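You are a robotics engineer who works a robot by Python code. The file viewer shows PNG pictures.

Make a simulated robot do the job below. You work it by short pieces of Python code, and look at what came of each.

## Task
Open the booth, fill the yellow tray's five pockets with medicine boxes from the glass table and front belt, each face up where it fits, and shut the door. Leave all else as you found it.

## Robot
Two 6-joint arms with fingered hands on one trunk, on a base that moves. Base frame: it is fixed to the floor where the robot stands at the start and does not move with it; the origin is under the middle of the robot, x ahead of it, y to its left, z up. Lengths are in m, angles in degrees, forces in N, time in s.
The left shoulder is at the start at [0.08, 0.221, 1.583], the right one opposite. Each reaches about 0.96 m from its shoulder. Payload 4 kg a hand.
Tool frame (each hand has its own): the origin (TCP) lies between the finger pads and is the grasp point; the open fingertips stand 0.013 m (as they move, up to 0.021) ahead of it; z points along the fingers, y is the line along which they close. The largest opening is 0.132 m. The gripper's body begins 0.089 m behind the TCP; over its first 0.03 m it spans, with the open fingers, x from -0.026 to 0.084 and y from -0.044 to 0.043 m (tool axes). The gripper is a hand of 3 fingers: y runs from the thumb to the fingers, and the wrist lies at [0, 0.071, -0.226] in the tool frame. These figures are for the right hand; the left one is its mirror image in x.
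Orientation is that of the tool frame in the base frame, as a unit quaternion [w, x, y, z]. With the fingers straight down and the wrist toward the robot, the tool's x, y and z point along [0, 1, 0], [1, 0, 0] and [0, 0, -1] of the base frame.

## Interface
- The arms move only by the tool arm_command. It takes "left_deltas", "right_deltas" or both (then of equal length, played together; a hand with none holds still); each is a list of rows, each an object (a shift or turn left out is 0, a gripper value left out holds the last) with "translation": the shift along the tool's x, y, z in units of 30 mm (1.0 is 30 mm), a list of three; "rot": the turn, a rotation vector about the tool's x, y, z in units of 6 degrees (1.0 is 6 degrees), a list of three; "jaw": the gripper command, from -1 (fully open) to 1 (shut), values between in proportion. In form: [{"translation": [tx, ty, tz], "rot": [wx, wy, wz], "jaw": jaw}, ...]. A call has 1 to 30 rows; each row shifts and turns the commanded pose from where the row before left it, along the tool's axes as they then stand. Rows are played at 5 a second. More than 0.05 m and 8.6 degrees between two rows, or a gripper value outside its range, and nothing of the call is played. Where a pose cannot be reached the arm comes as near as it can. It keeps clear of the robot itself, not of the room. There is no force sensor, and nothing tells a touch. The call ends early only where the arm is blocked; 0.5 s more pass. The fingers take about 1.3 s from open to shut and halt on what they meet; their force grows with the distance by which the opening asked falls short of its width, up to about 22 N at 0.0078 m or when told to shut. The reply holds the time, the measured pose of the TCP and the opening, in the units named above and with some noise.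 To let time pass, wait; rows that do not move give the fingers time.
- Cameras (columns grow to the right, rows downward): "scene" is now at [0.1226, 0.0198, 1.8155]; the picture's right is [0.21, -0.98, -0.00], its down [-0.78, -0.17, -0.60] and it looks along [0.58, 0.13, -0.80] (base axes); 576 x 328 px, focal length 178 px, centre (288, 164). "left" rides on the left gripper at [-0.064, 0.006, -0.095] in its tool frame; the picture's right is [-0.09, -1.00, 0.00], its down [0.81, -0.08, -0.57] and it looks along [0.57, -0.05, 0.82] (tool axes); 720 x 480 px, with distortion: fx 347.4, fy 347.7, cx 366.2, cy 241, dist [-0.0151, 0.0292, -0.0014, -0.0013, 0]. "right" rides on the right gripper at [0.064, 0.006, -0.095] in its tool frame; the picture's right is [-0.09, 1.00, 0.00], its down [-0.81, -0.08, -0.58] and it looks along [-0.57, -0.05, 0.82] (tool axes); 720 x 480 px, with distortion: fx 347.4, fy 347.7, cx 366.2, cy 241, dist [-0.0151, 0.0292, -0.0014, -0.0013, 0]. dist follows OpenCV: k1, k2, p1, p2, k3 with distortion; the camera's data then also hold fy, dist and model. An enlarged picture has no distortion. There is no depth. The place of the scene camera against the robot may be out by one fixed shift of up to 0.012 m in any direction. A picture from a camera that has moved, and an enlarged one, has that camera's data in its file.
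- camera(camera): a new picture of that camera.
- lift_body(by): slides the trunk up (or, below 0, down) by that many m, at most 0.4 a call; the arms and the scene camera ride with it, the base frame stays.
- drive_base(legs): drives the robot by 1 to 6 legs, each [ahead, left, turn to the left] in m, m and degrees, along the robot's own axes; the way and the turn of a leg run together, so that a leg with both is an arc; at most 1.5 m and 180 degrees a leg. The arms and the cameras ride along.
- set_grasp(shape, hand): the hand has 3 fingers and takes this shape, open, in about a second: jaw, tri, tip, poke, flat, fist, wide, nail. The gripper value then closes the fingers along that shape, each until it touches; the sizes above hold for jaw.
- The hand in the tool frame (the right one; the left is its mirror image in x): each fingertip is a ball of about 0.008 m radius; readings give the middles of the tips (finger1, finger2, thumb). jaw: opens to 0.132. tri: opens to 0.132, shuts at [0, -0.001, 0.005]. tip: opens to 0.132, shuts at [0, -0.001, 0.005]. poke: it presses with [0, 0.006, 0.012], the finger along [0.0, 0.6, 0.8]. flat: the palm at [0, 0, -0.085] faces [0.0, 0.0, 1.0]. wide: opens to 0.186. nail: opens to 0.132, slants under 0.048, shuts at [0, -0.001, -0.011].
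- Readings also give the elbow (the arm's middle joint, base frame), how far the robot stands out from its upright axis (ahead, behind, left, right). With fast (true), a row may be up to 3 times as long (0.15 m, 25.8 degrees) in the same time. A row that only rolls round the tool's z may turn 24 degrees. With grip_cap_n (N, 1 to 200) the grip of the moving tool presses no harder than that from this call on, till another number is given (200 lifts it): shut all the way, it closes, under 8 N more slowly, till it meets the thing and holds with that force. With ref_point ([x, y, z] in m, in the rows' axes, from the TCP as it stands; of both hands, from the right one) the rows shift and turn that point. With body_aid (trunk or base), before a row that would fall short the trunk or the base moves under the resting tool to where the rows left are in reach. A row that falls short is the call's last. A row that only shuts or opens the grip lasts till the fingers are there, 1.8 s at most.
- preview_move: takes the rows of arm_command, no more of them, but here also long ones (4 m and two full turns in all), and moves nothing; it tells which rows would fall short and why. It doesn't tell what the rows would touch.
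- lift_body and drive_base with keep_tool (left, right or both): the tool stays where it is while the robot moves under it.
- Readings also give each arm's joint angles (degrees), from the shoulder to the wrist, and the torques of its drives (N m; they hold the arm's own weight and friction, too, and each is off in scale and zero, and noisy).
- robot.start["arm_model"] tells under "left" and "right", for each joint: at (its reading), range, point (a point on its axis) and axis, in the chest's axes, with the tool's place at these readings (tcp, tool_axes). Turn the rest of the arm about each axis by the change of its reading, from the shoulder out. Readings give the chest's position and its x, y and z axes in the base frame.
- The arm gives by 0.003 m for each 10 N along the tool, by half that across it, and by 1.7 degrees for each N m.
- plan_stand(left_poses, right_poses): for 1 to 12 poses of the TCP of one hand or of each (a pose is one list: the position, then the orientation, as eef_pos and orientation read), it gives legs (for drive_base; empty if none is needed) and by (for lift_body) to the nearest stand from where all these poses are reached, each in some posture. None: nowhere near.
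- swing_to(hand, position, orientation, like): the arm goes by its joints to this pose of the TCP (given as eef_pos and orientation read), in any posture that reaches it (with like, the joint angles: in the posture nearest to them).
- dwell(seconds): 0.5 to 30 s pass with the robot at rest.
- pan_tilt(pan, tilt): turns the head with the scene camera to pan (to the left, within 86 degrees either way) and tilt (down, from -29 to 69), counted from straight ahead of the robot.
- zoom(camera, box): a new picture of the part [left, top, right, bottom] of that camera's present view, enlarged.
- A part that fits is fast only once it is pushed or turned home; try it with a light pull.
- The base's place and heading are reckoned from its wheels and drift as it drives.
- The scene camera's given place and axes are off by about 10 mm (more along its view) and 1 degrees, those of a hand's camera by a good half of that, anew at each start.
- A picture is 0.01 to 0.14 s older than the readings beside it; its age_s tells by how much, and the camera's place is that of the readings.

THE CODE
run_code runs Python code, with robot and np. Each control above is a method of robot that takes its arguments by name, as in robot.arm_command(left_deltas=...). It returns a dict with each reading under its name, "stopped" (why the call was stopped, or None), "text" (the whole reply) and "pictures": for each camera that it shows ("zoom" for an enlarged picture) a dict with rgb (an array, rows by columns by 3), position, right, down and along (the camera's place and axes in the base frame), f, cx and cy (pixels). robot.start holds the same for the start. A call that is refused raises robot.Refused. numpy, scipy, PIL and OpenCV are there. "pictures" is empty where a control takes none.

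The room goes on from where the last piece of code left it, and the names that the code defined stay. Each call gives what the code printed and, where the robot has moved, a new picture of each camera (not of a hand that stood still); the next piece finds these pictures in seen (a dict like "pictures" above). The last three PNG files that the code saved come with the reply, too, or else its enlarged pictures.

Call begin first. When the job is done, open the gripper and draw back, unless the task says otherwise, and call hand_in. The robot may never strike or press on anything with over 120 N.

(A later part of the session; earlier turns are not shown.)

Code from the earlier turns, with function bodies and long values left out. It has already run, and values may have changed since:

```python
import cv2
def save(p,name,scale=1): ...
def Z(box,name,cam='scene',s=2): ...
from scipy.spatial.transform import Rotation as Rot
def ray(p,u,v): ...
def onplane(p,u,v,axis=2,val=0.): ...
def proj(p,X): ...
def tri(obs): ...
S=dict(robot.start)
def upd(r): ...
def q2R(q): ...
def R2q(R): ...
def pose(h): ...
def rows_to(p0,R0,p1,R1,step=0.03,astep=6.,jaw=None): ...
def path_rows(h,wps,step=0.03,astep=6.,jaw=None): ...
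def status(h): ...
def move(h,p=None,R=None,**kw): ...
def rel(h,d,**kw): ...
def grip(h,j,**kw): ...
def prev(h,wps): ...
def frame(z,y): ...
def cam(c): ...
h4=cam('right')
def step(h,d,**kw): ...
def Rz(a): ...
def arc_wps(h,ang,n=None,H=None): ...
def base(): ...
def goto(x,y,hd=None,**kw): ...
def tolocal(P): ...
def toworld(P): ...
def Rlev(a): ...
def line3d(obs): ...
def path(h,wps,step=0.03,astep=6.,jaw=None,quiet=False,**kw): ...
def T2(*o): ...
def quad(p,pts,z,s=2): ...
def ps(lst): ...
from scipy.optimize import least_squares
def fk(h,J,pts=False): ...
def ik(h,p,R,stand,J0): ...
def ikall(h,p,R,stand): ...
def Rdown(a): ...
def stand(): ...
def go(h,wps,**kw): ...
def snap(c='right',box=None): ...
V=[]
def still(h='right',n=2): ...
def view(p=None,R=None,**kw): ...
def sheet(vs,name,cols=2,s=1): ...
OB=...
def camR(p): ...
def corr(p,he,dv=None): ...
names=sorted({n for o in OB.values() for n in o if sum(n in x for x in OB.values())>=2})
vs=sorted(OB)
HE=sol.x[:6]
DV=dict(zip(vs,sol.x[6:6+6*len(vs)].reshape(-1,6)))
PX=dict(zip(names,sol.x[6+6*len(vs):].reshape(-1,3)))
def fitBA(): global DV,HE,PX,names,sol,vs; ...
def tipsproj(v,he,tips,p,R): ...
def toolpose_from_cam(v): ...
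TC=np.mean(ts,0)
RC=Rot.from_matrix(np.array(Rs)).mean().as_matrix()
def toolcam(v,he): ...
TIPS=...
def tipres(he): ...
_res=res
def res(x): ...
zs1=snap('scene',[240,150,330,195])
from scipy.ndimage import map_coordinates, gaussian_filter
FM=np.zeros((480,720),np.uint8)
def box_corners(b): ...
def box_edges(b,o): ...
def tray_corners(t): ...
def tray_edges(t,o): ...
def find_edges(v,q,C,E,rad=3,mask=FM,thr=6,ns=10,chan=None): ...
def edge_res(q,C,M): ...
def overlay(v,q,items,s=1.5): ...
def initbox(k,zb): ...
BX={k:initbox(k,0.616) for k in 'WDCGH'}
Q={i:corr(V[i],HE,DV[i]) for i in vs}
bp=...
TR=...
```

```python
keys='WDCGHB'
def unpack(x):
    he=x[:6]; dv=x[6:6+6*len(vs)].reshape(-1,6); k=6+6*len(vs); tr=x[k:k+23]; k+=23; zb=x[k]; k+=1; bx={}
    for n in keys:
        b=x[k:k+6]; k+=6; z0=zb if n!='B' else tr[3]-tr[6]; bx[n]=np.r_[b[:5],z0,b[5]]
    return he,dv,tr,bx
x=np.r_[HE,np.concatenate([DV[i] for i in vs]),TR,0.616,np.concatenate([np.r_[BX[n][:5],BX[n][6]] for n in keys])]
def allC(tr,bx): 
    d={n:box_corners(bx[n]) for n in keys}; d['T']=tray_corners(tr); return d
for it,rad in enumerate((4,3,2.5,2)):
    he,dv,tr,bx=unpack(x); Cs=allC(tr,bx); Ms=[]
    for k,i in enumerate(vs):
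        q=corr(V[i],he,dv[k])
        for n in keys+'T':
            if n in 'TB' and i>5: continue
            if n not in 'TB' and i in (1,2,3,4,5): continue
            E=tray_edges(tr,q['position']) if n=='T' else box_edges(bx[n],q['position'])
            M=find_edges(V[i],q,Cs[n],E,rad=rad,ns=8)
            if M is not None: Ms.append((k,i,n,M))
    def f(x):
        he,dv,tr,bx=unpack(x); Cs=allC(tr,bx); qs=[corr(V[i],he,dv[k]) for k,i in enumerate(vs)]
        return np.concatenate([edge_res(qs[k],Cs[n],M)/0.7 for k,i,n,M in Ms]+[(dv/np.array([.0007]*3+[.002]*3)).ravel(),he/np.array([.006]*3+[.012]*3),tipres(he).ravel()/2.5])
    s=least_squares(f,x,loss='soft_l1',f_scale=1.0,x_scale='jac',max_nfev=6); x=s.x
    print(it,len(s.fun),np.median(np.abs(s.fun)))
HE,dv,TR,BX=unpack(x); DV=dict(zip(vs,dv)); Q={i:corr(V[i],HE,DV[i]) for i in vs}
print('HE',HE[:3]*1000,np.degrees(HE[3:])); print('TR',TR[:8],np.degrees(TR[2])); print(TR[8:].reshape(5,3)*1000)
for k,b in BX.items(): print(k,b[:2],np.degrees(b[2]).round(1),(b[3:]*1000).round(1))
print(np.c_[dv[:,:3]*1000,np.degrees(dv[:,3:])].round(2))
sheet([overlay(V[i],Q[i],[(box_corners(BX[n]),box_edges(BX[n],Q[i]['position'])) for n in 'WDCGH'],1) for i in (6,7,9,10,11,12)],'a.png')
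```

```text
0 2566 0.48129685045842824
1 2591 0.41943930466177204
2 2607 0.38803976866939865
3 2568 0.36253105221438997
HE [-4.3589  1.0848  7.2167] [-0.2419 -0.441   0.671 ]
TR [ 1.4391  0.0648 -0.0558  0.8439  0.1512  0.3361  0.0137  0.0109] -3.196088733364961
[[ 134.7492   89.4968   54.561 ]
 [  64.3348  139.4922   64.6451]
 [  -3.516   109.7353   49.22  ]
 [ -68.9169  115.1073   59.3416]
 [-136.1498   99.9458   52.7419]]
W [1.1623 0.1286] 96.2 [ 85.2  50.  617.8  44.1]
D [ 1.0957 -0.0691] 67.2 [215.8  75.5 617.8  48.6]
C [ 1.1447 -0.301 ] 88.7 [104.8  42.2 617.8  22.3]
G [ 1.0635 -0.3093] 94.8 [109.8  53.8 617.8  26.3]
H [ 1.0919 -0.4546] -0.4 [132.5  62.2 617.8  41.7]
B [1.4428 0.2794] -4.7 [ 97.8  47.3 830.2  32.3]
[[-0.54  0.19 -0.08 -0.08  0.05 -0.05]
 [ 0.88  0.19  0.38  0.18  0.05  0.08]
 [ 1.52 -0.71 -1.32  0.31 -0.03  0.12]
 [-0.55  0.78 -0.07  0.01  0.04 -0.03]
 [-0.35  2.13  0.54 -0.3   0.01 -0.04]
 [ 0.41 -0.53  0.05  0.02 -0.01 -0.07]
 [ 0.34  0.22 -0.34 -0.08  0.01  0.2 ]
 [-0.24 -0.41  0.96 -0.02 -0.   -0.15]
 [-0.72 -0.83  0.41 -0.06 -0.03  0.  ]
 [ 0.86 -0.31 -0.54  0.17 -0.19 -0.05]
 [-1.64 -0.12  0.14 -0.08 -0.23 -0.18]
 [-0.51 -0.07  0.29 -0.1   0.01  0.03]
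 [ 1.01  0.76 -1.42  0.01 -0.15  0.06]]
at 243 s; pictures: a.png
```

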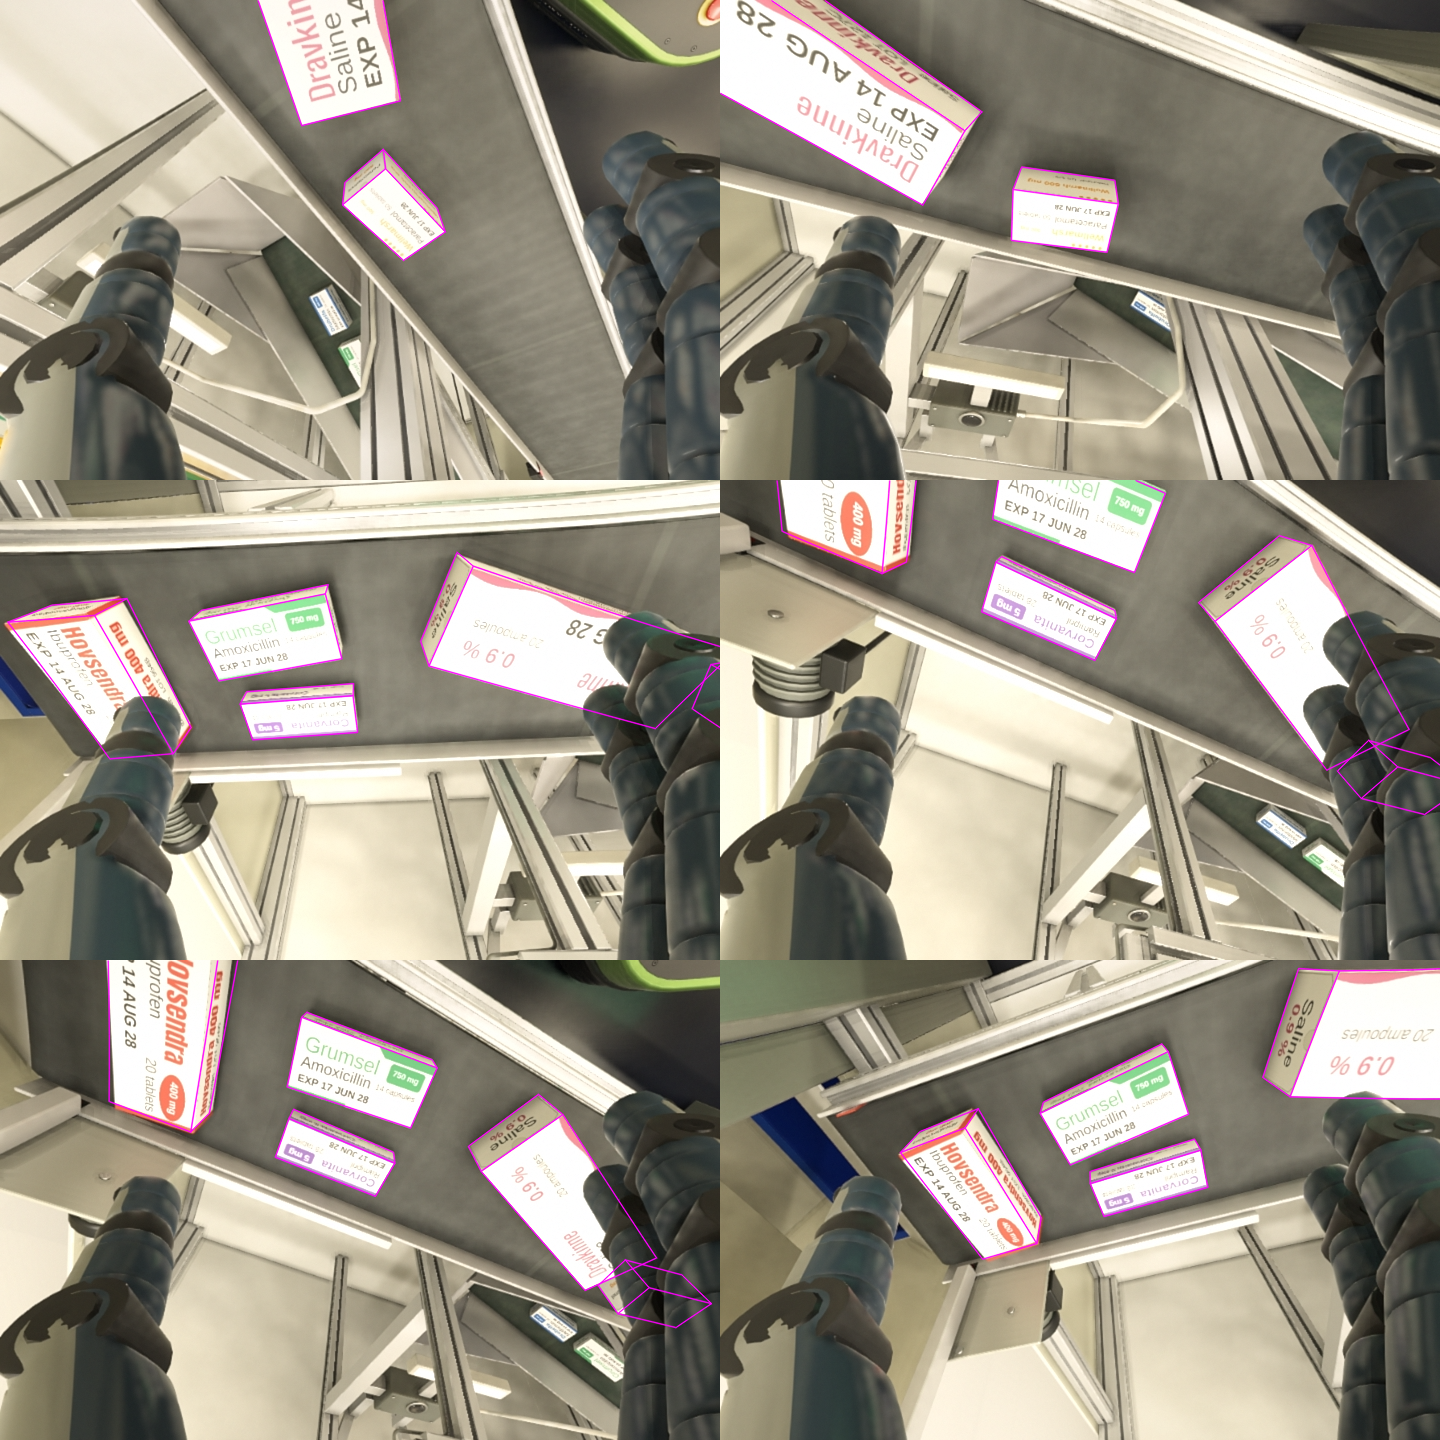

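```python
save(V[12],'a.png',2); save(V[11],'b.png',2)
def Rtilt(a,t):
    R=Rdown(a); return R@Rot.from_euler('y',-t,degrees=True).as_matrix()
print(Rtilt(90,20)[:,2])
st=stand()
for cz in (1.334,1.25):
    s_=(st[0],st[1],st[2],cz); print(cz)
    for n,p,R in (('Hpick',[1.092,-0.4546,0.655],Rtilt(89.6,20)),('Hup',[1.08,-0.40,0.76],Rtilt(89.6,20)),('mid',[1.18,-0.1,0.92],Rtilt(88,20)),('Hhover',[1.443,0.129,0.92],Rtilt(86.8,20)),('Hplace',[1.443,0.129,0.868],Rtilt(86.8,20)),
              ('Wpick',[1.162,0.129,0.657],Rdown(96)),('Wplace',[1.447,0.199,0.87],Rdown(176.8)),('Bpick',[1.443,0.279,0.86],Rdown(175.3))):
        J,e=ik('right',p,R,s_,[20,30,0,70,-35,-80,-120]); print('  ',n,J.round(0),round(e,4))
```

```text
[ 0.342  -0.     -0.9397]
1.334
   Hpick [  77.   16.    0.   61.  -19.  -35. -123.] 0.0
   Hup [  74.    5.    0.   93.  -16.  -56. -128.] 0.0
   mid [  26.    5.    0.  120.  -41. -102. -100.] 0.0
   Hhover [  6.  56.   0.  37. -44. -92. -62.] 0.0
   Hplace [  6.  63.   0.  12. -45. -80. -50.] 0.0001
   Wpick [ -3.  17.   0.  61. -37. -94. -66.] 0.0
   Wplace [   6.   65.    0.   12.  -22.  -41. -146.] 0.0002
   Bpick [  -0.   64.    0.   12.  -29.  -40. -134.] 0.0213
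1.25
   Hpick [  77.   13.    0.   80.  -14.  -50. -130.] 0.0
   Hup [  74.    6.    0.  105.  -14.  -70. -131.] 0.0
   mid [  26.   13.    0.  127.  -45. -113. -110.] 0.0
   Hhover [   6.   57.    0.   48.  -45. -101.  -71.] 0.0
   Hplace [  6.  55.   0.  42. -44. -96. -66.] 0.0
   Wpick [  -3.   14.    0.   79.  -39. -107.  -76.] 0.0
   Wplace [   6.   57.    0.   41.  -16.  -62. -155.] 0.0
   Bpick [  -1.   71.    0.   12.  -25.  -49. -139.] 0.0041
at 243 s; pictures: a.png, b.png
```

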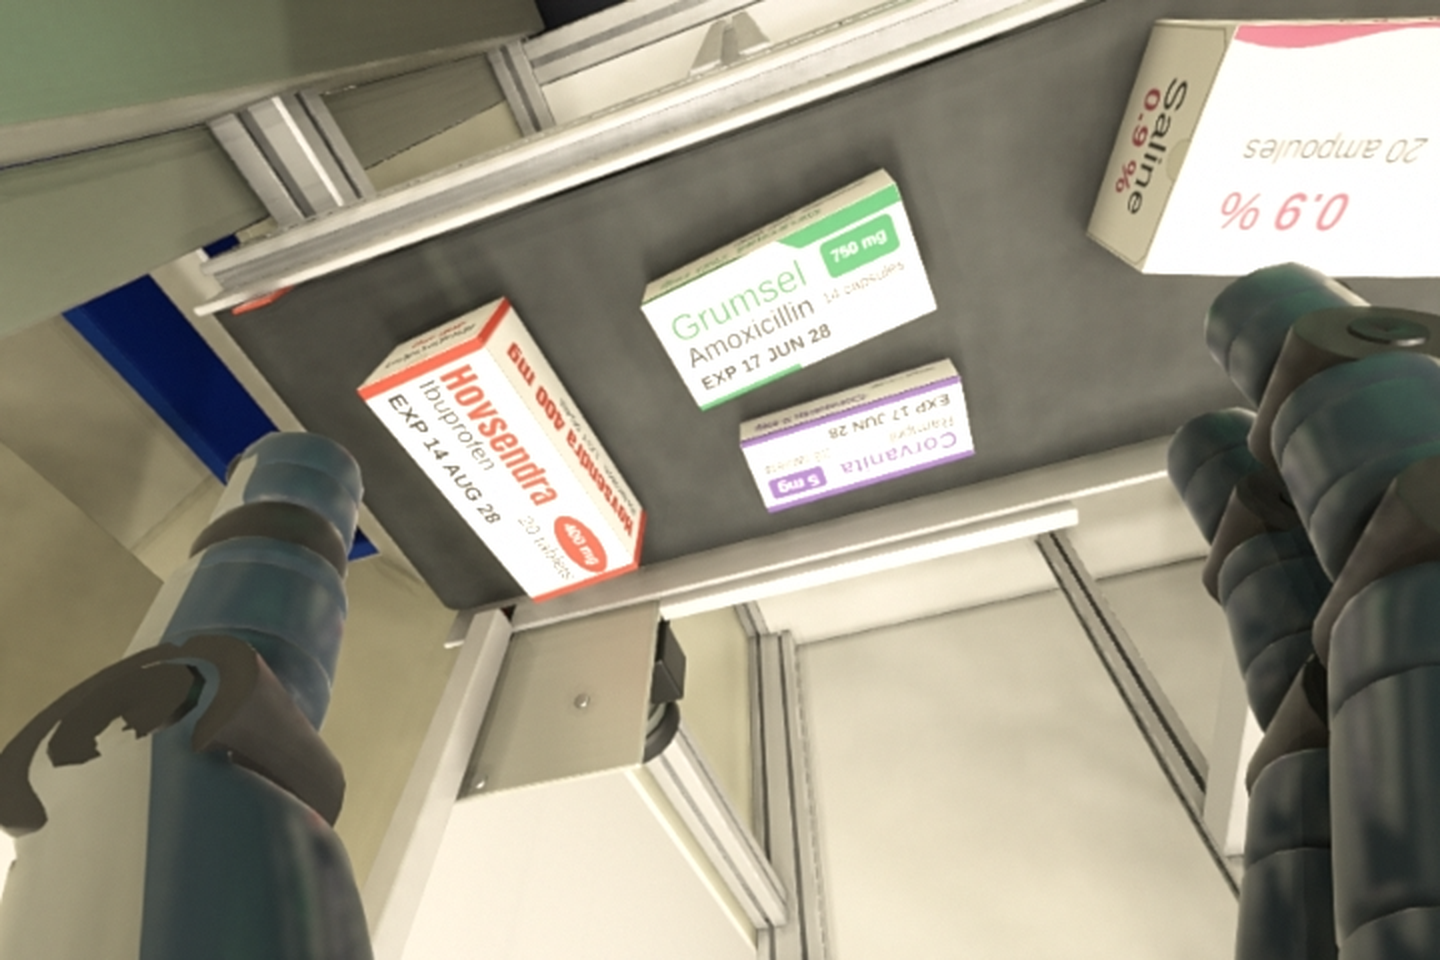

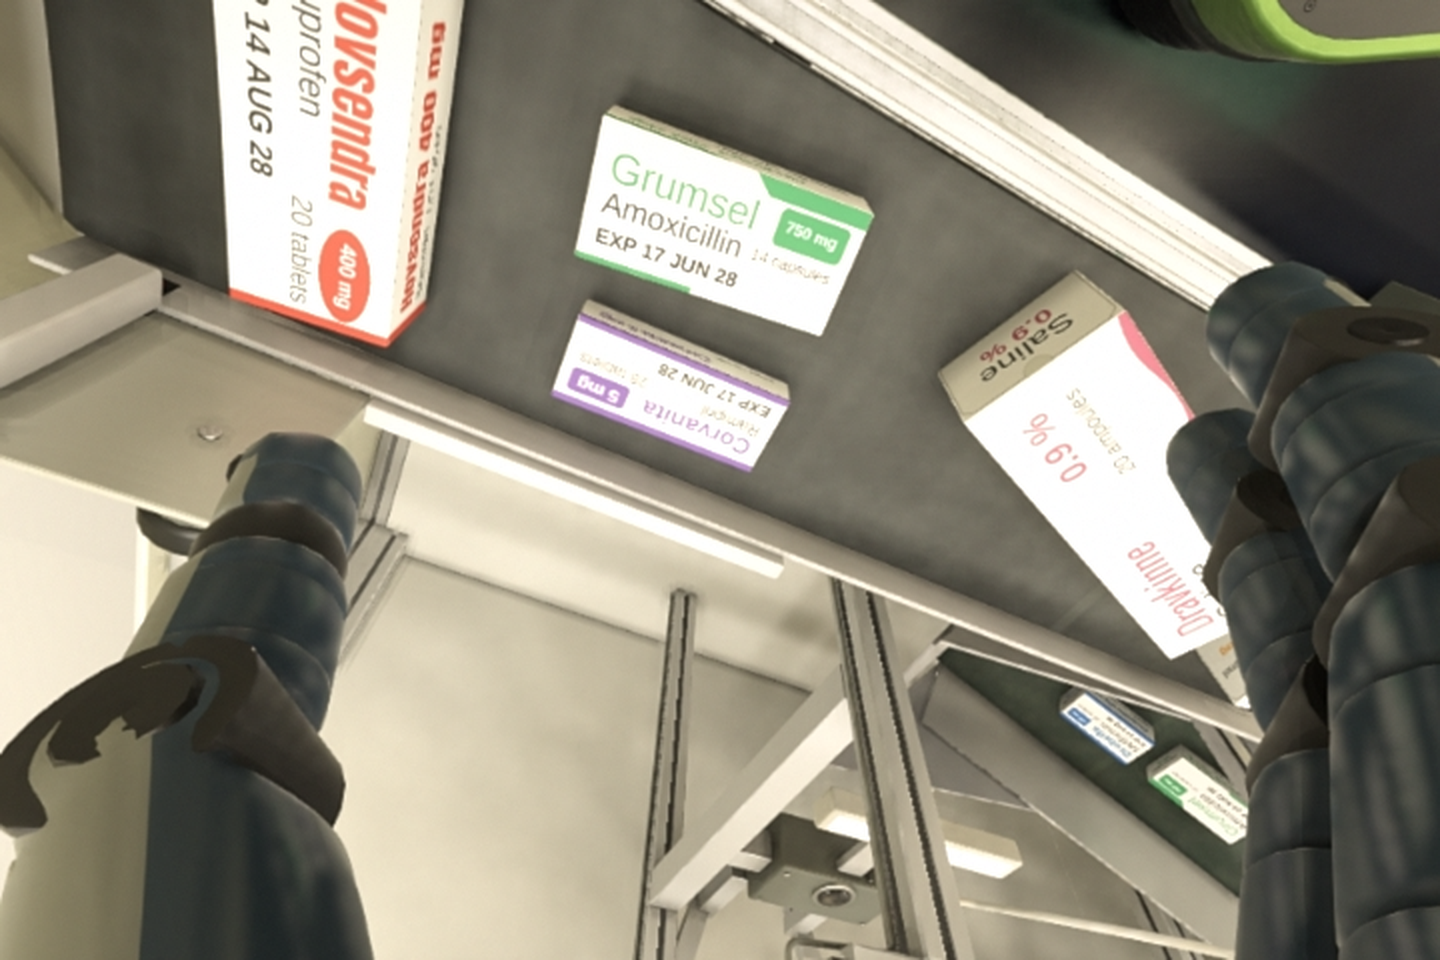

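```python
print('post inner-far bottom',T2((Q[12],513,627,2),(Q[11],161,304,2)))
print('post inner-near bottom',T2((Q[12],500,609,2),(Q[11],160,272,2)))
print('post outer-near',T2((Q[12],475,612,2),(Q[11],120,250,2)))
print('rail end top',T2((Q[12],445,646,2),(Q[11],29,260,2)))
print('plate corner',T2((Q[12],643,766,2),(Q[10],74,188,1)))
print('belt end',onplane(Q[12],225,304,2,0.618),onplane(Q[12],110,160,2,0.618))
print('front rail end',onplane(Q[12],98,156,2,0.64))
print('belt far edge',onplane(Q[12],350,276,2,0.618),onplane(Q[7],150,225,2,0.618),'near',onplane(Q[12],400,53,2,0.64))
```

```text
post inner-far bottom (array([ 1.1872, -0.5154,  0.6452]), array([0.0001, 0.0001]))
post inner-near bottom (array([ 1.1741, -0.5168,  0.6425]), array([0.0003, 0.0003]))
post outer-near (array([ 1.1687, -0.5287,  0.6455]), array([0.0003, 0.0003]))
rail end top (array([ 1.1903, -0.564 ,  0.6418]), array([0.0004, 0.0004]))
plate corner (array([ 1.196 , -0.4272,  0.7471]), array([0.0011, 0.0011]))
belt end [ 1.1822 -0.5646  0.618 ] [ 0.9878 -0.554   0.618 ]
front rail end [ 0.9792 -0.5413  0.64  ]
belt far edge [ 1.1949 -0.4043  0.618 ] [ 1.2429 -0.0534  0.618 ] near [ 0.9962 -0.2822  0.64  ]
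at 243 s; pictures: none, as the robot has not moved
```

```python
def jawfor(o): return float(np.clip(1-o/0.066,-1,1))
def fmask(v):
    t=np.array(v['S']['right_fingertips']); q=toolcam(v,HE); m=np.zeros(v['rgb'].shape[:2],np.uint8)
    def blob(pts,r):
        uv=proj(q,np.array(pts)); rr=[q['f']*a/((np.array(p)-q['position'])@q['along']) for p,a in zip(pts,r)]
        for i in range(len(pts)-1):
            for s in np.linspace(0,1,12):
                c=uv[i]*(1-s)+uv[i+1]*s
                if np.abs(c).max()<1e4: cv2.circle(m,(int(c[0]),int(c[1])),int(rr[i]*(1-s)+rr[i+1]*s),1,-1)
    for k in range(3):
        sg=1 if k<2 else -1; x=t[k][0]; y=t[k][1]
        blob([t[k],[x,y+sg*0.014,-0.018],[x,sg*(0.035+0.45*abs(y)),-0.045],[x,sg*(0.03+0.2*abs(y)),-0.07]],[0.0105,0.014,0.016,0.016])
    return m
def fitbox(v,b0,free=(0,1,2),rads=(10,6,3,2),q=None,show=None):
    q=q or corr(v,HE); b=np.array(b0,float); m=fmask(v); free=list(free)
    for rad in rads:
        M=find_edges(v,q,box_corners(b),box_edges(b,q['position']),rad=rad,mask=m,ns=14)
        def f(x):
            bb=b.copy(); bb[free]=x; return edge_res(q,box_corners(bb),M)
        s=least_squares(f,b[free],loss='soft_l1',f_scale=0.7,x_scale='jac'); b[free]=s.x
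    print('fit n',len(s.fun),'med',np.median(np.abs(s.fun)).round(2),'xy',b[:2],'yaw',np.degrees(b[2]).round(1),(b[3:]*1000).round(1))
    if show: save({'rgb':overlay(v,q,[(box_corners(b),box_edges(b,q['position']))])},show)
    return b
def look(box=None):
    upd(robot.dwell(seconds=0.5)); return snap('right',box)
upd(robot.lift_body(by=-0.085,keep_tool='right')); print(stand())
RH=Rtilt(89.6,20)
go('right',[([1.05,-0.38,0.76],RH),([1.078,-0.44,0.705],RH)],jaw=jawfor(0.082),step=0.02)
v=look(); BX['H']=fitbox(v,BX['H'],free=(0,1,2,3,4),show='a.png')
save({'rgb':(v['rgb']*(1-0.5*fmask(v)[...,None])).astype(np.uint8)},'b.png')
```

```text
(0.5722, 0.15, 24.8, 1.2506)
right t 247.1 p [ 1.0796 -0.4416  0.7018] z [ 0.339 -0.006 -0.941] y [ 0.011  1.    -0.002] open 0.0822 J [77.7, 9.5, 0.0, 91.5, -12.5, -58.7, -132.9] elb [0.7971, -0.0933, 0.8852] stop None
  err [ 0.0016 -0.0016 -0.0032] 0.31
fit n 41 med 0.13 xy [ 1.0861 -0.4544] yaw 2.6 [139.5  60.4 617.8  41.7]
at 248 s; pictures: scene, right, left, a.png, b.png
```

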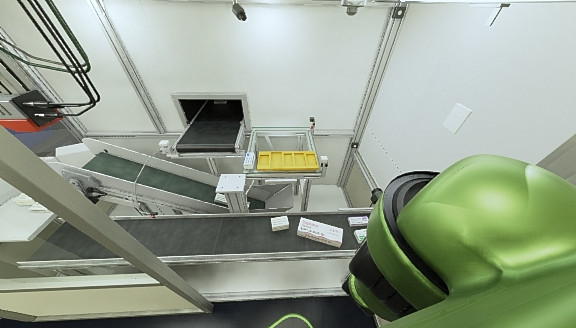

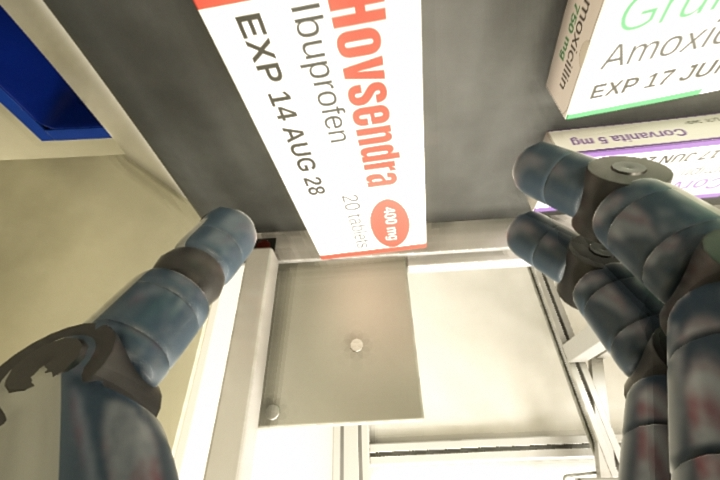

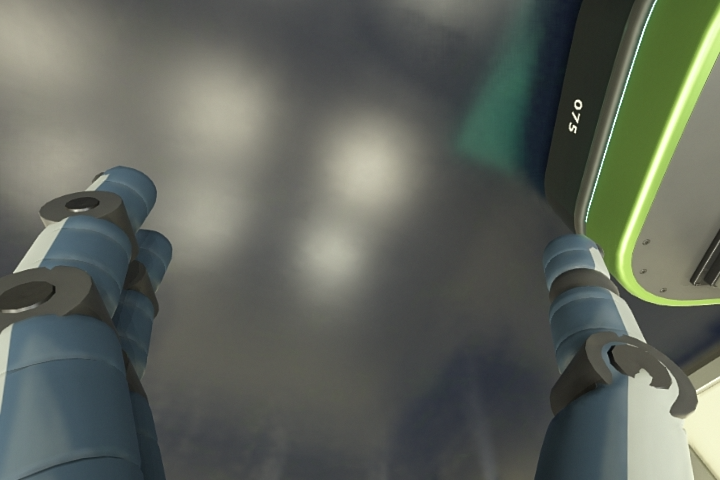

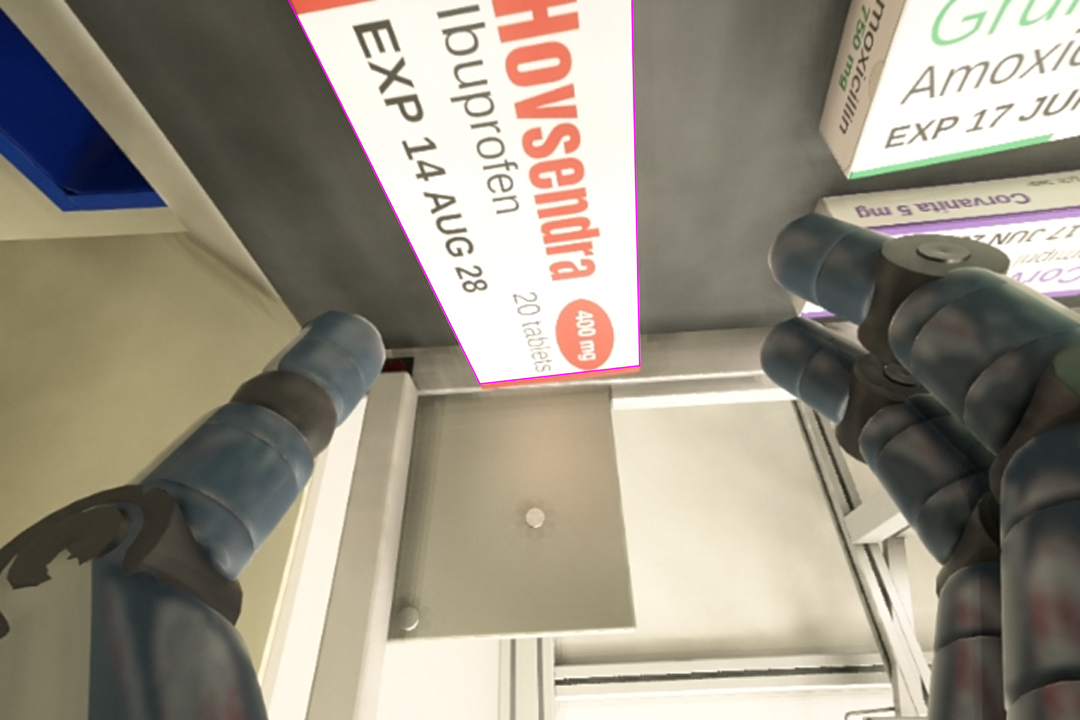

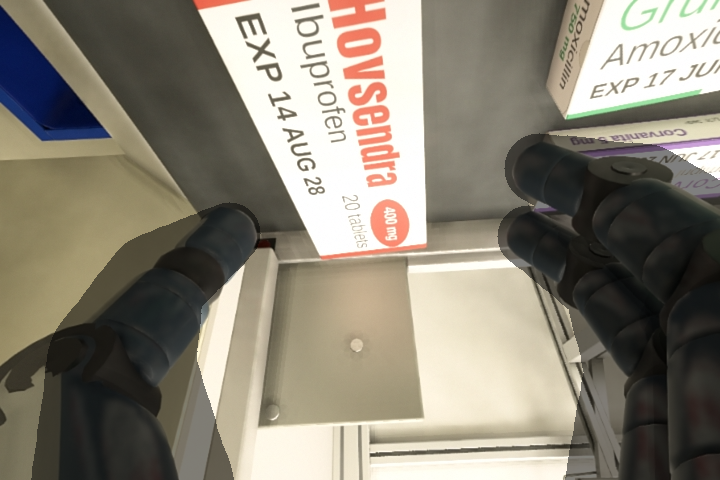

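```python
q=corr(v,HE); vH=v
for n,(u,w) in dict(NR=(359,390),NL=(487,343),FL=(637,567),FR=(531,601)).items(): print(n,onplane(Q[12],u/2-.25,w/2-.25,2,0.6595))
for n,(u,w) in dict(FL=(640,372),FR=(483,389),L0=(632,0),R0=(289,0)).items(): print(n,onplane(q,u/1.5-.17,w/1.5-.17,2,0.6595))
for n,(u,w) in dict(FL=(386,348),FR=(229,297),L0=(408,0),R0=(213,0)).items(): print(n,onplane(Q[11],u/2-.25,w/2-.25,2,0.6595))
print(T2((q,640,372,1.5),(Q[11],386,348,2),(Q[12],637,567,2)),T2((q,483,389,1.5),(Q[11],229,297,2),(Q[12],531,601,2)))
```

```text
NR [ 1.0273 -0.4875  0.6595]
NL [ 1.0283 -0.4259  0.6595]
FL [ 1.1592 -0.4223  0.6595]
FR [ 1.161  -0.4844  0.6595]
FL [ 1.159  -0.4207  0.6595]
FR [ 1.1612 -0.4809  0.6595]
L0 [ 1.0354 -0.4263  0.6595]
R0 [ 1.0284 -0.4871  0.6595]
FL [ 1.1596 -0.4218  0.6595]
FR [ 1.1625 -0.4822  0.6595]
L0 [ 1.0329 -0.4309  0.6595]
R0 [ 1.0589 -0.4864  0.6595]
(array([ 1.1586, -0.4211,  0.6605]), array([0.0007, 0.0004, 0.0005])) (array([ 1.1603, -0.4814,  0.6613]), array([0.0012, 0.0012, 0.0016]))
at 248 s; pictures: none, as the robot has not moved
```

```python
def tool_of(v):
    R=camR(v); u,_,vt=np.linalg.svd(R); R=u@vt@RC.T; return np.array(v['position'])-R@TC,R
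def look(box=None):
    upd(robot.dwell(seconds=0.5)); v=snap('right',box); p,R=tool_of(v); S['right_eef_pos']=p.tolist(); S['right_orientation']=R2q(R); return v
BX['H']=np.array([1.0938,-0.4540,np.radians(2.5),0.133,0.0605,0.6178,0.042])
p,R=tool_of(vH); S['right_eef_pos']=p.tolist(); S['right_orientation']=R2q(R)
RH=Rtilt(92.5,20)
path('right',[([1.0921,-0.453,0.69],RH),([1.0921,-0.453,0.654],RH)],step=0.008)
print(S['right_fingertips'],S['right_joint torques'])
v=look(); save(v,'a.png')
grip('right',1,grip_cap_n=10); print(S['right_fingertips'])
```

```text
right t 249.7 p [ 1.0917 -0.4493  0.6534] z [ 0.34   0.017 -0.94 ] y [-0.045  0.999  0.002] open 0.0822 J [77.9, 11.9, 0.0, 80.4, -10.8, -49.7, -134.7] elb [0.8042, -0.1115, 0.8916] stop None
  err [-0.0004  0.0037 -0.0006] 0.17
[[0.0122, 0.048, 0.0056], [-0.0124, 0.0488, 0.0053], [0.0, -0.05, 0.0045]] [0.34, 12.48, -0.65, 8.19, -0.1, 0.67, 0.1]
right opening 0.055 None
[[0.0123, 0.0363, 0.0054], [-0.012, 0.0357, 0.005], [-0.0005, -0.0351, 0.0044]]
at 252 s; pictures: scene, right, a.png
```

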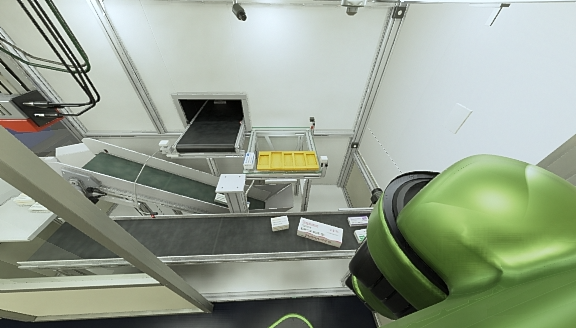

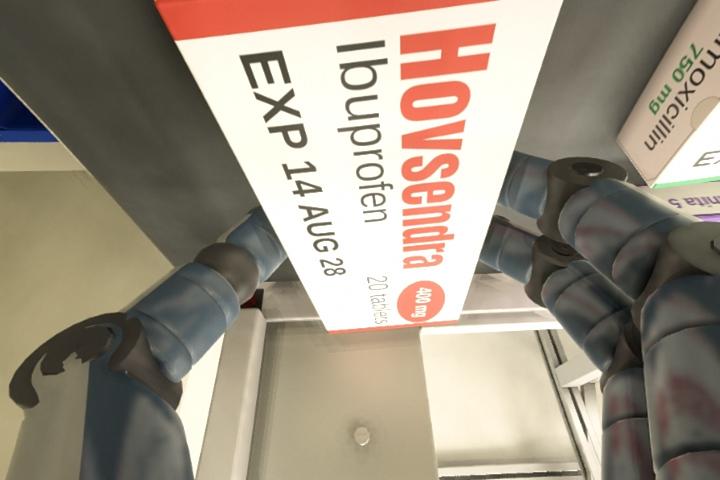

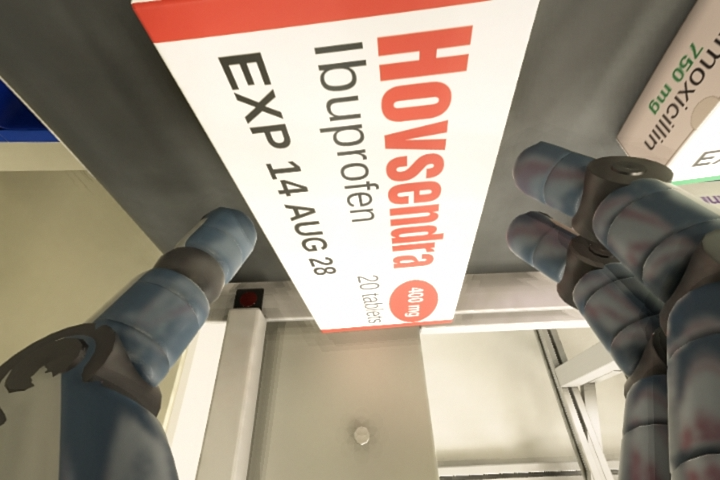

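```python
p,R=pose('right')
path('right',[(p+[0,0,0.04],None)],step=0.01)
v=look(); save(v,'a.png')
RP=Rtilt(86.8,20)
w=[([1.07,-0.38,0.75],RH),([1.16,-0.17,0.84],RH),([1.24,0.0,0.915],RP),([1.33,0.11,0.925],RP)]
ok=go('right',w,step=0.025)
v=look()
```

```text
right t 253.6 p [ 1.091  -0.4505  0.6928] z [ 0.34   0.017 -0.94 ] y [-0.043  0.999  0.003] open 0.0548 J [77.9, 11.7, 0.0, 87.2, -10.0, -56.2, -136.1] elb [0.8028, -0.1082, 0.8901] stop None
  err [-0.0007 -0.0014 -0.0003] 0.11
NOT MOVED: right hand would fall short: row 6, 7, 8 (row 6: joint 5 at its end (1 is at the shoulder); short by 0.012 m and 1.0 degrees; the last pose is in reach with the trunk moved by 0.05 m; with body_aid the robot looks for a place from which the rows are in reach)
at 255 s; pictures: scene, right, a.png
```

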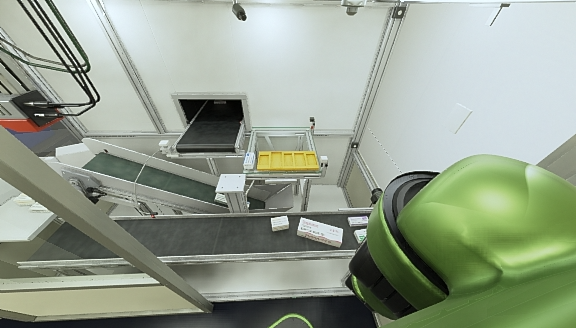

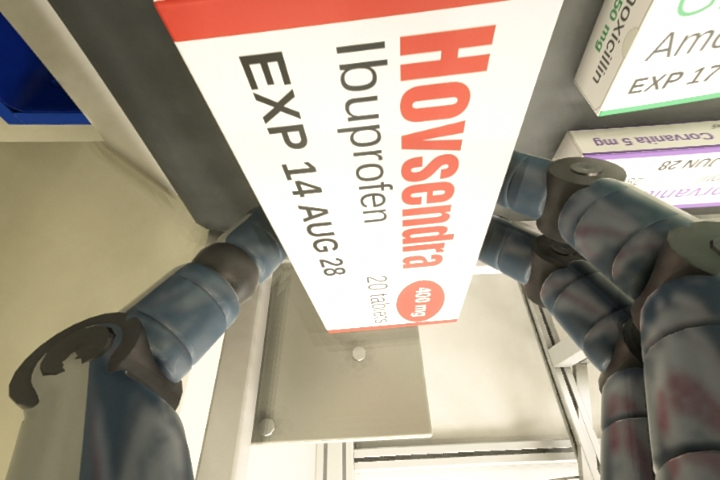

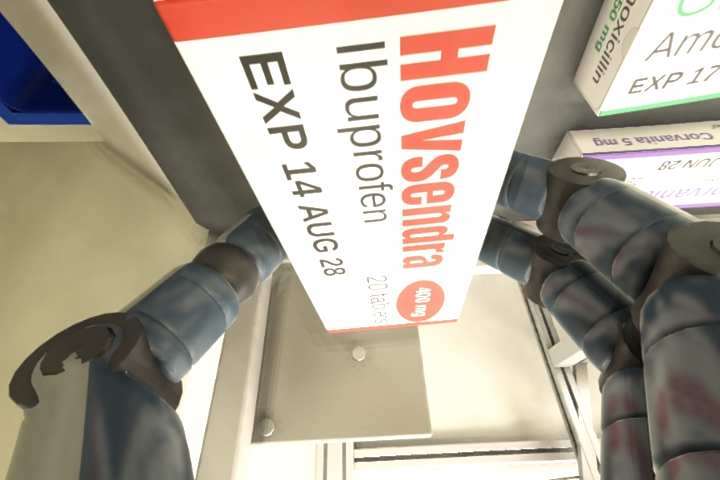

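```python
q=corr(v,HE); p,R=tool_of(v); zt=0.6598+(p[2]-0.6534); print(p)
cs={n:onplane(q,u,w,2,zt) for n,(u,w) in dict(FL=(457,323),FR=(329,333),NR=(156,0),L0=(562,0)).items()}; print(cs)
b=BX['H'].copy(); b[5]=zt-b[6]; b[1]=-0.4505
b=fitbox(v,b,free=(1,2,4),rads=(15,8,4,2),show='a.png')
xf=(cs['FL'][0]+cs['FR'][0])/2; print('far',xf,'near',cs['NR'][0])
w=[([1.07,-0.38,0.75],RH),([1.16,-0.17,0.84],Rtilt(92,28)),([1.24,0.0,0.915],Rtilt(90,32)),([1.33,0.11,0.93],Rtilt(88,30)),([1.39,0.129,0.925],RP)]
bH_,pH_,RH_=b,p,R
ok=go('right',w,step=0.025)
v=look()
```

```text
[ 1.0909 -0.45    0.6939]
{'FL': array([ 1.1588, -0.4169,  0.7003]), 'FR': array([ 1.1617, -0.4763,  0.7003]), 'NR': array([ 1.0247, -0.4815,  0.7003]), 'L0': array([ 1.0288, -0.4221,  0.7003])}
fit n 28 med 0.17 xy [ 1.0938 -0.4495] yaw 2.2 [133.   59.9 658.3  42. ]
far 1.160257800132205 near 1.0247066225263484
right t 262.1 p [1.3883 0.1277 0.9258] z [ 0.344 -0.022 -0.939] y [ 0.057  0.998 -0.002] open 0.0547 J [3.9, 45.8, 0.0, 71.4, -47.8, -110.4, -78.8] elb [1.0134, 0.0871, 1.0167] stop None
  err [-0.0017 -0.0013  0.0008] 0.22
at 263 s; pictures: scene, right, a.png
```

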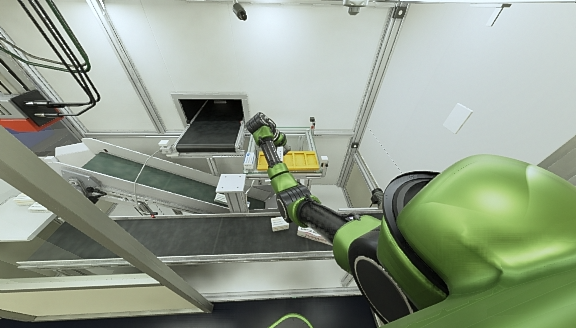

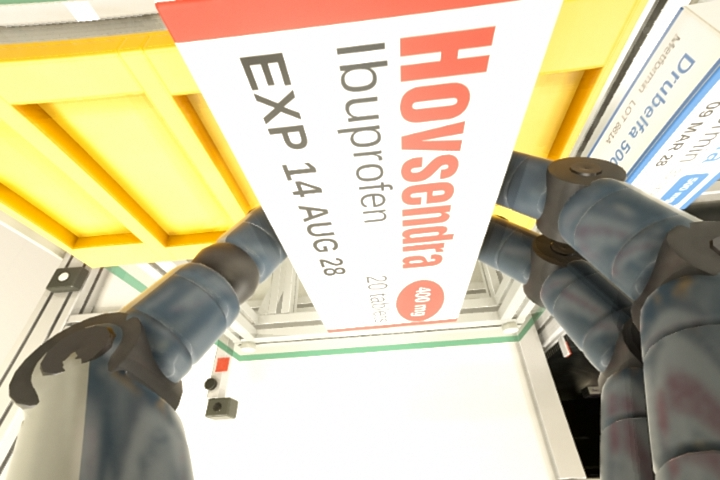

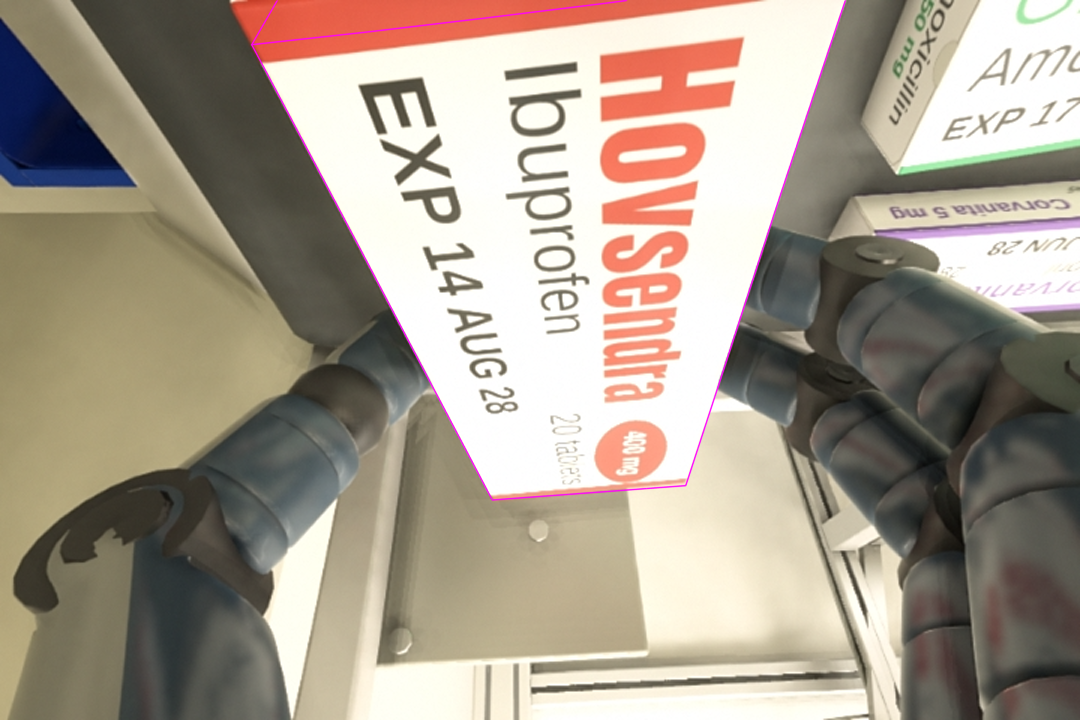

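```python
from scipy.spatial import ConvexHull
HELD={}
def sethold(b,v,q=None):
    q=q or corr(v,HE); Rc=camR(q)
    HELD['C']=(box_corners(b)-q['position'])@Rc; HELD['b']=b.copy()
def heldC(q): return HELD['C']@camR(q).T+q['position']
def hullmask(q,C,m,grow=5):
    d=(C-q['position'])@q['along']
    if d.min()<0.01: return m
    uv=proj(q,np.vstack([C]+[(C[i]+C[j])/2 for i in range(8) for j in range(i)])); uv=np.clip(uv,-3000,3000)
    hull=uv[ConvexHull(uv).vertices].astype(np.int32); cv2.fillPoly(m,[hull],1); cv2.polylines(m,[hull],True,1,2*grow); return m
PLACED={}
def pocket(k):
    C=tray_corners(TR)[8*k:8*k+8]; return C[:4].mean(0)
def fittray(v,held=True,rads=(9,5,3,2),show=None,dv0=None,sig=(.004,.004,.0015,.004,.004,.008),extra=()):
    dv=np.zeros(6) if dv0 is None else np.array(dv0,float); C=tray_corners(TR); d0=dv.copy()
    for rad in rads:
        q=corr(v,HE,dv); m=fmask(v)
        if held: m=hullmask(q,heldC(q),m)
        for b in list(PLACED.values())+list(extra): m=hullmask(q,box_corners(b),m)
        E=tray_edges(TR,q['position']); 
        if rad>5: E=[e for e in E if e[0]%8<4]
        M=find_edges(v,q,C,E,rad=rad,mask=m,ns=24,thr=8)
        f=lambda x: np.r_[edge_res(corr(v,HE,x),C,M)/1.0,3*(x-d0)/np.array(sig)]
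        s=least_squares(f,dv,loss='soft_l1',f_scale=1.0,x_scale='jac'); dv=s.x
    q=corr(v,HE,dv)
    print('tray fit n',len(M[0]),'med',np.median(np.abs(s.fun[:-6])).round(2),'dv mm',(dv[:3]*1000).round(1),'deg',np.degrees(dv[3:]).round(2))
    if show:
        it=[(C,tray_edges(TR,q['position']))]
        if held: it.append((heldC(q),[(0,1),(1,2),(2,3),(3,0),(4,5),(5,6),(6,7),(7,4)]))
        save({'rgb':overlay(v,q,it)},show)
    return q,dv
def offset(q,k):
    C=heldC(q); c=C[4:].mean(0); u=(C[0]+C[3]-C[1]-C[2]); u/=np.linalg.norm(u)
    if u[0]<0: u=-u
    up=(C[:4].mean(0)-c); up/=np.linalg.norm(up)
    dyaw=np.degrees(np.arctan2(u[1],u[0])-TR[2]); d=c-pocket(k)
    print('box bottom - pocket rim centre mm',(d*1000).round(1),'dyaw',dyaw.round(2),'lean',np.degrees(up[:2]).round(2))
    return d,dyaw,up,c
def servo(q,k,h,step=0.01,level=True):
    d,dyaw,up,c=offset(q,k)
    Rfix=Rz(-dyaw)
    if level: Rfix=Rfix@Rot.from_rotvec(np.cross(up,[0,0,1.])).as_matrix()
    Rt=camR(q)@Rot.from_rotvec(HE[3:]).as_matrix().T; pt=q['position']-Rt@HE[:3]; Rt=Rt@RC.T; pt=pt-Rt@TC
    p1=pocket(k)+[0,0,h]+Rfix@(pt-c)
    S['right_eef_pos']=pt.tolist(); S['right_orientation']=R2q(Rt)
    return path('right',[(p1,Rfix@Rt)],step=step,astep=2)
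b=bH_.copy(); b[0]=1.092; b[3]=0.134
# camera pose of the picture in which the box was fitted
qH=dict(v); Rc=RH_@RC; qH['position']=pH_+RH_@TC; qH['right'],qH['down'],qH['along']=Rc.T
sethold(b,qH)
q,dv=fittray(v,show='a.png'); servo(q,2,0.025)
v=look(); q,dv=fittray(v,show='b.png'); offset(q,2);
```

```text
tray fit n 277 med 0.34 dv mm [ 2.4  0.9 -0.4] deg [ 0.16 -0.01  0.07]
box bottom - pocket rim centre mm [-50.   -0.8  45.3] dyaw -0.36 lean [-0.22  0.14]
right t 264.4 p [1.4398 0.1285 0.9044] z [ 0.34  -0.018 -0.94 ] y [ 0.049  0.999 -0.002] open 0.0547 J [5.5, 53.9, 0.0, 52.2, -45.1, -101.4, -71.9] elb [1.0443, 0.0893, 1.0602] stop None
  err [-0.0018 -0.0002 -0.0001] 0.36
tray fit n 236 med 0.35 dv mm [ 2.2  0.4 -1.5] deg [0.24 0.02 0.32]
box bottom - pocket rim centre mm [ 0.8 -0.5 23.9] dyaw 0.27 lean [-0.06  0.15]
at 265 s; pictures: scene, right, a.png, b.png
```

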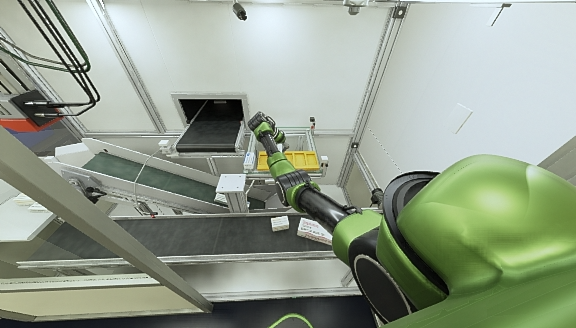

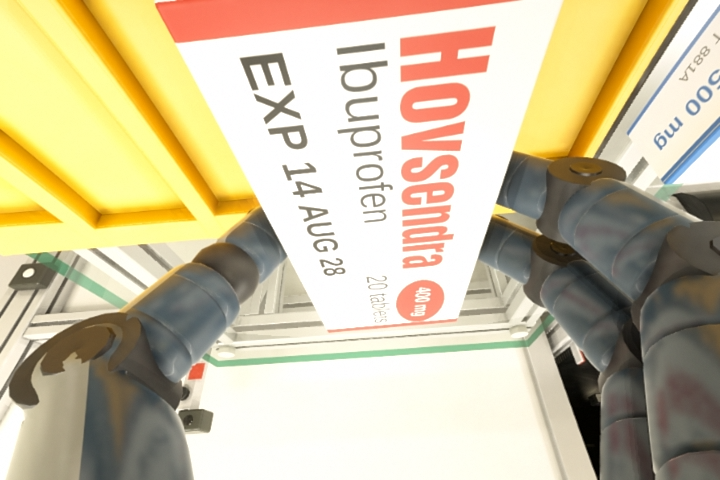

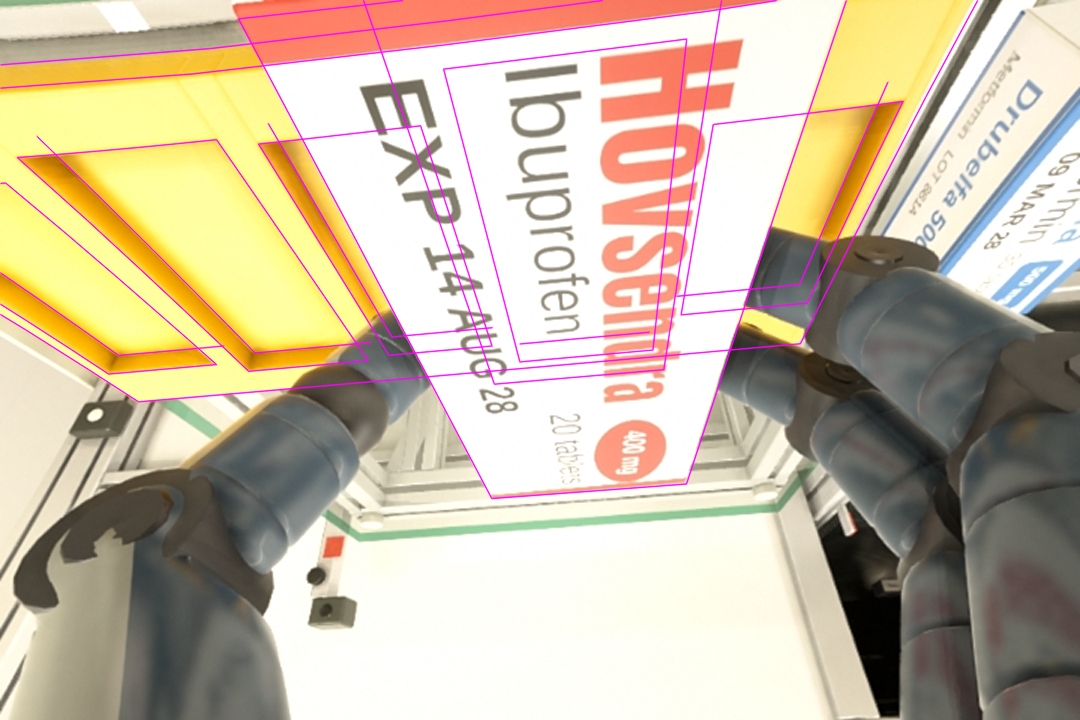

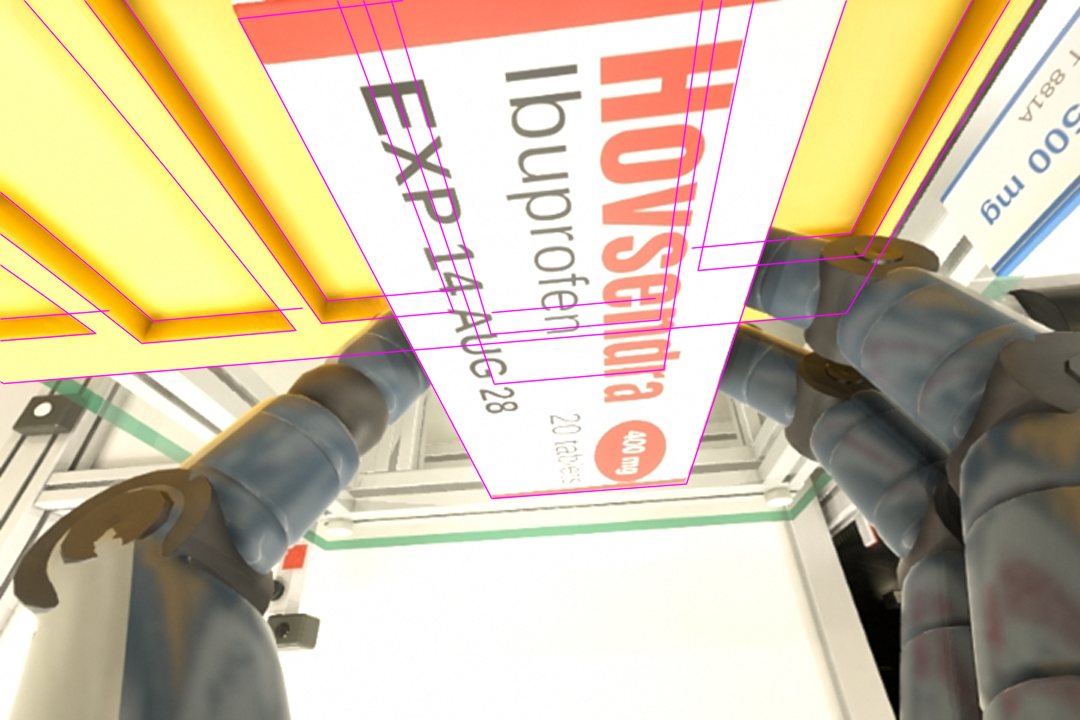

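```python
HELD['C']=HELD['C']+np.array([-0.001,0,0])@camR(q)
servo(q,2,0.004,step=0.007)
v=look(); q,dv=fittray(v,dv0=dv); offset(q,2)
zs=snap('scene',[245,135,325,180]); save(zs,'a.png',2)
```

```text
box bottom - pocket rim centre mm [-0.2 -0.5 23.9] dyaw 0.27 lean [-0.06  0.15]
right t 265.9 p [1.4388 0.1307 0.8845] z [ 0.34  -0.016 -0.94 ] y [0.056 0.998 0.004] open 0.0547 J [5.4, 53.3, 0.0, 50.1, -44.5, -99.8, -69.6] elb [1.0405, 0.0913, 1.0558] stop None
  err [-0.0038  0.002   0.001 ] 0.46
tray fit n 183 med 0.3 dv mm [ 2.8  0.2 -0.7] deg [ 0.24 -0.    0.21]
box bottom - pocket rim centre mm [-0.6  0.6  4.1] dyaw -0.05 lean [ 0.08 -0.13]
at 266 s; pictures: scene, right, a.png
```

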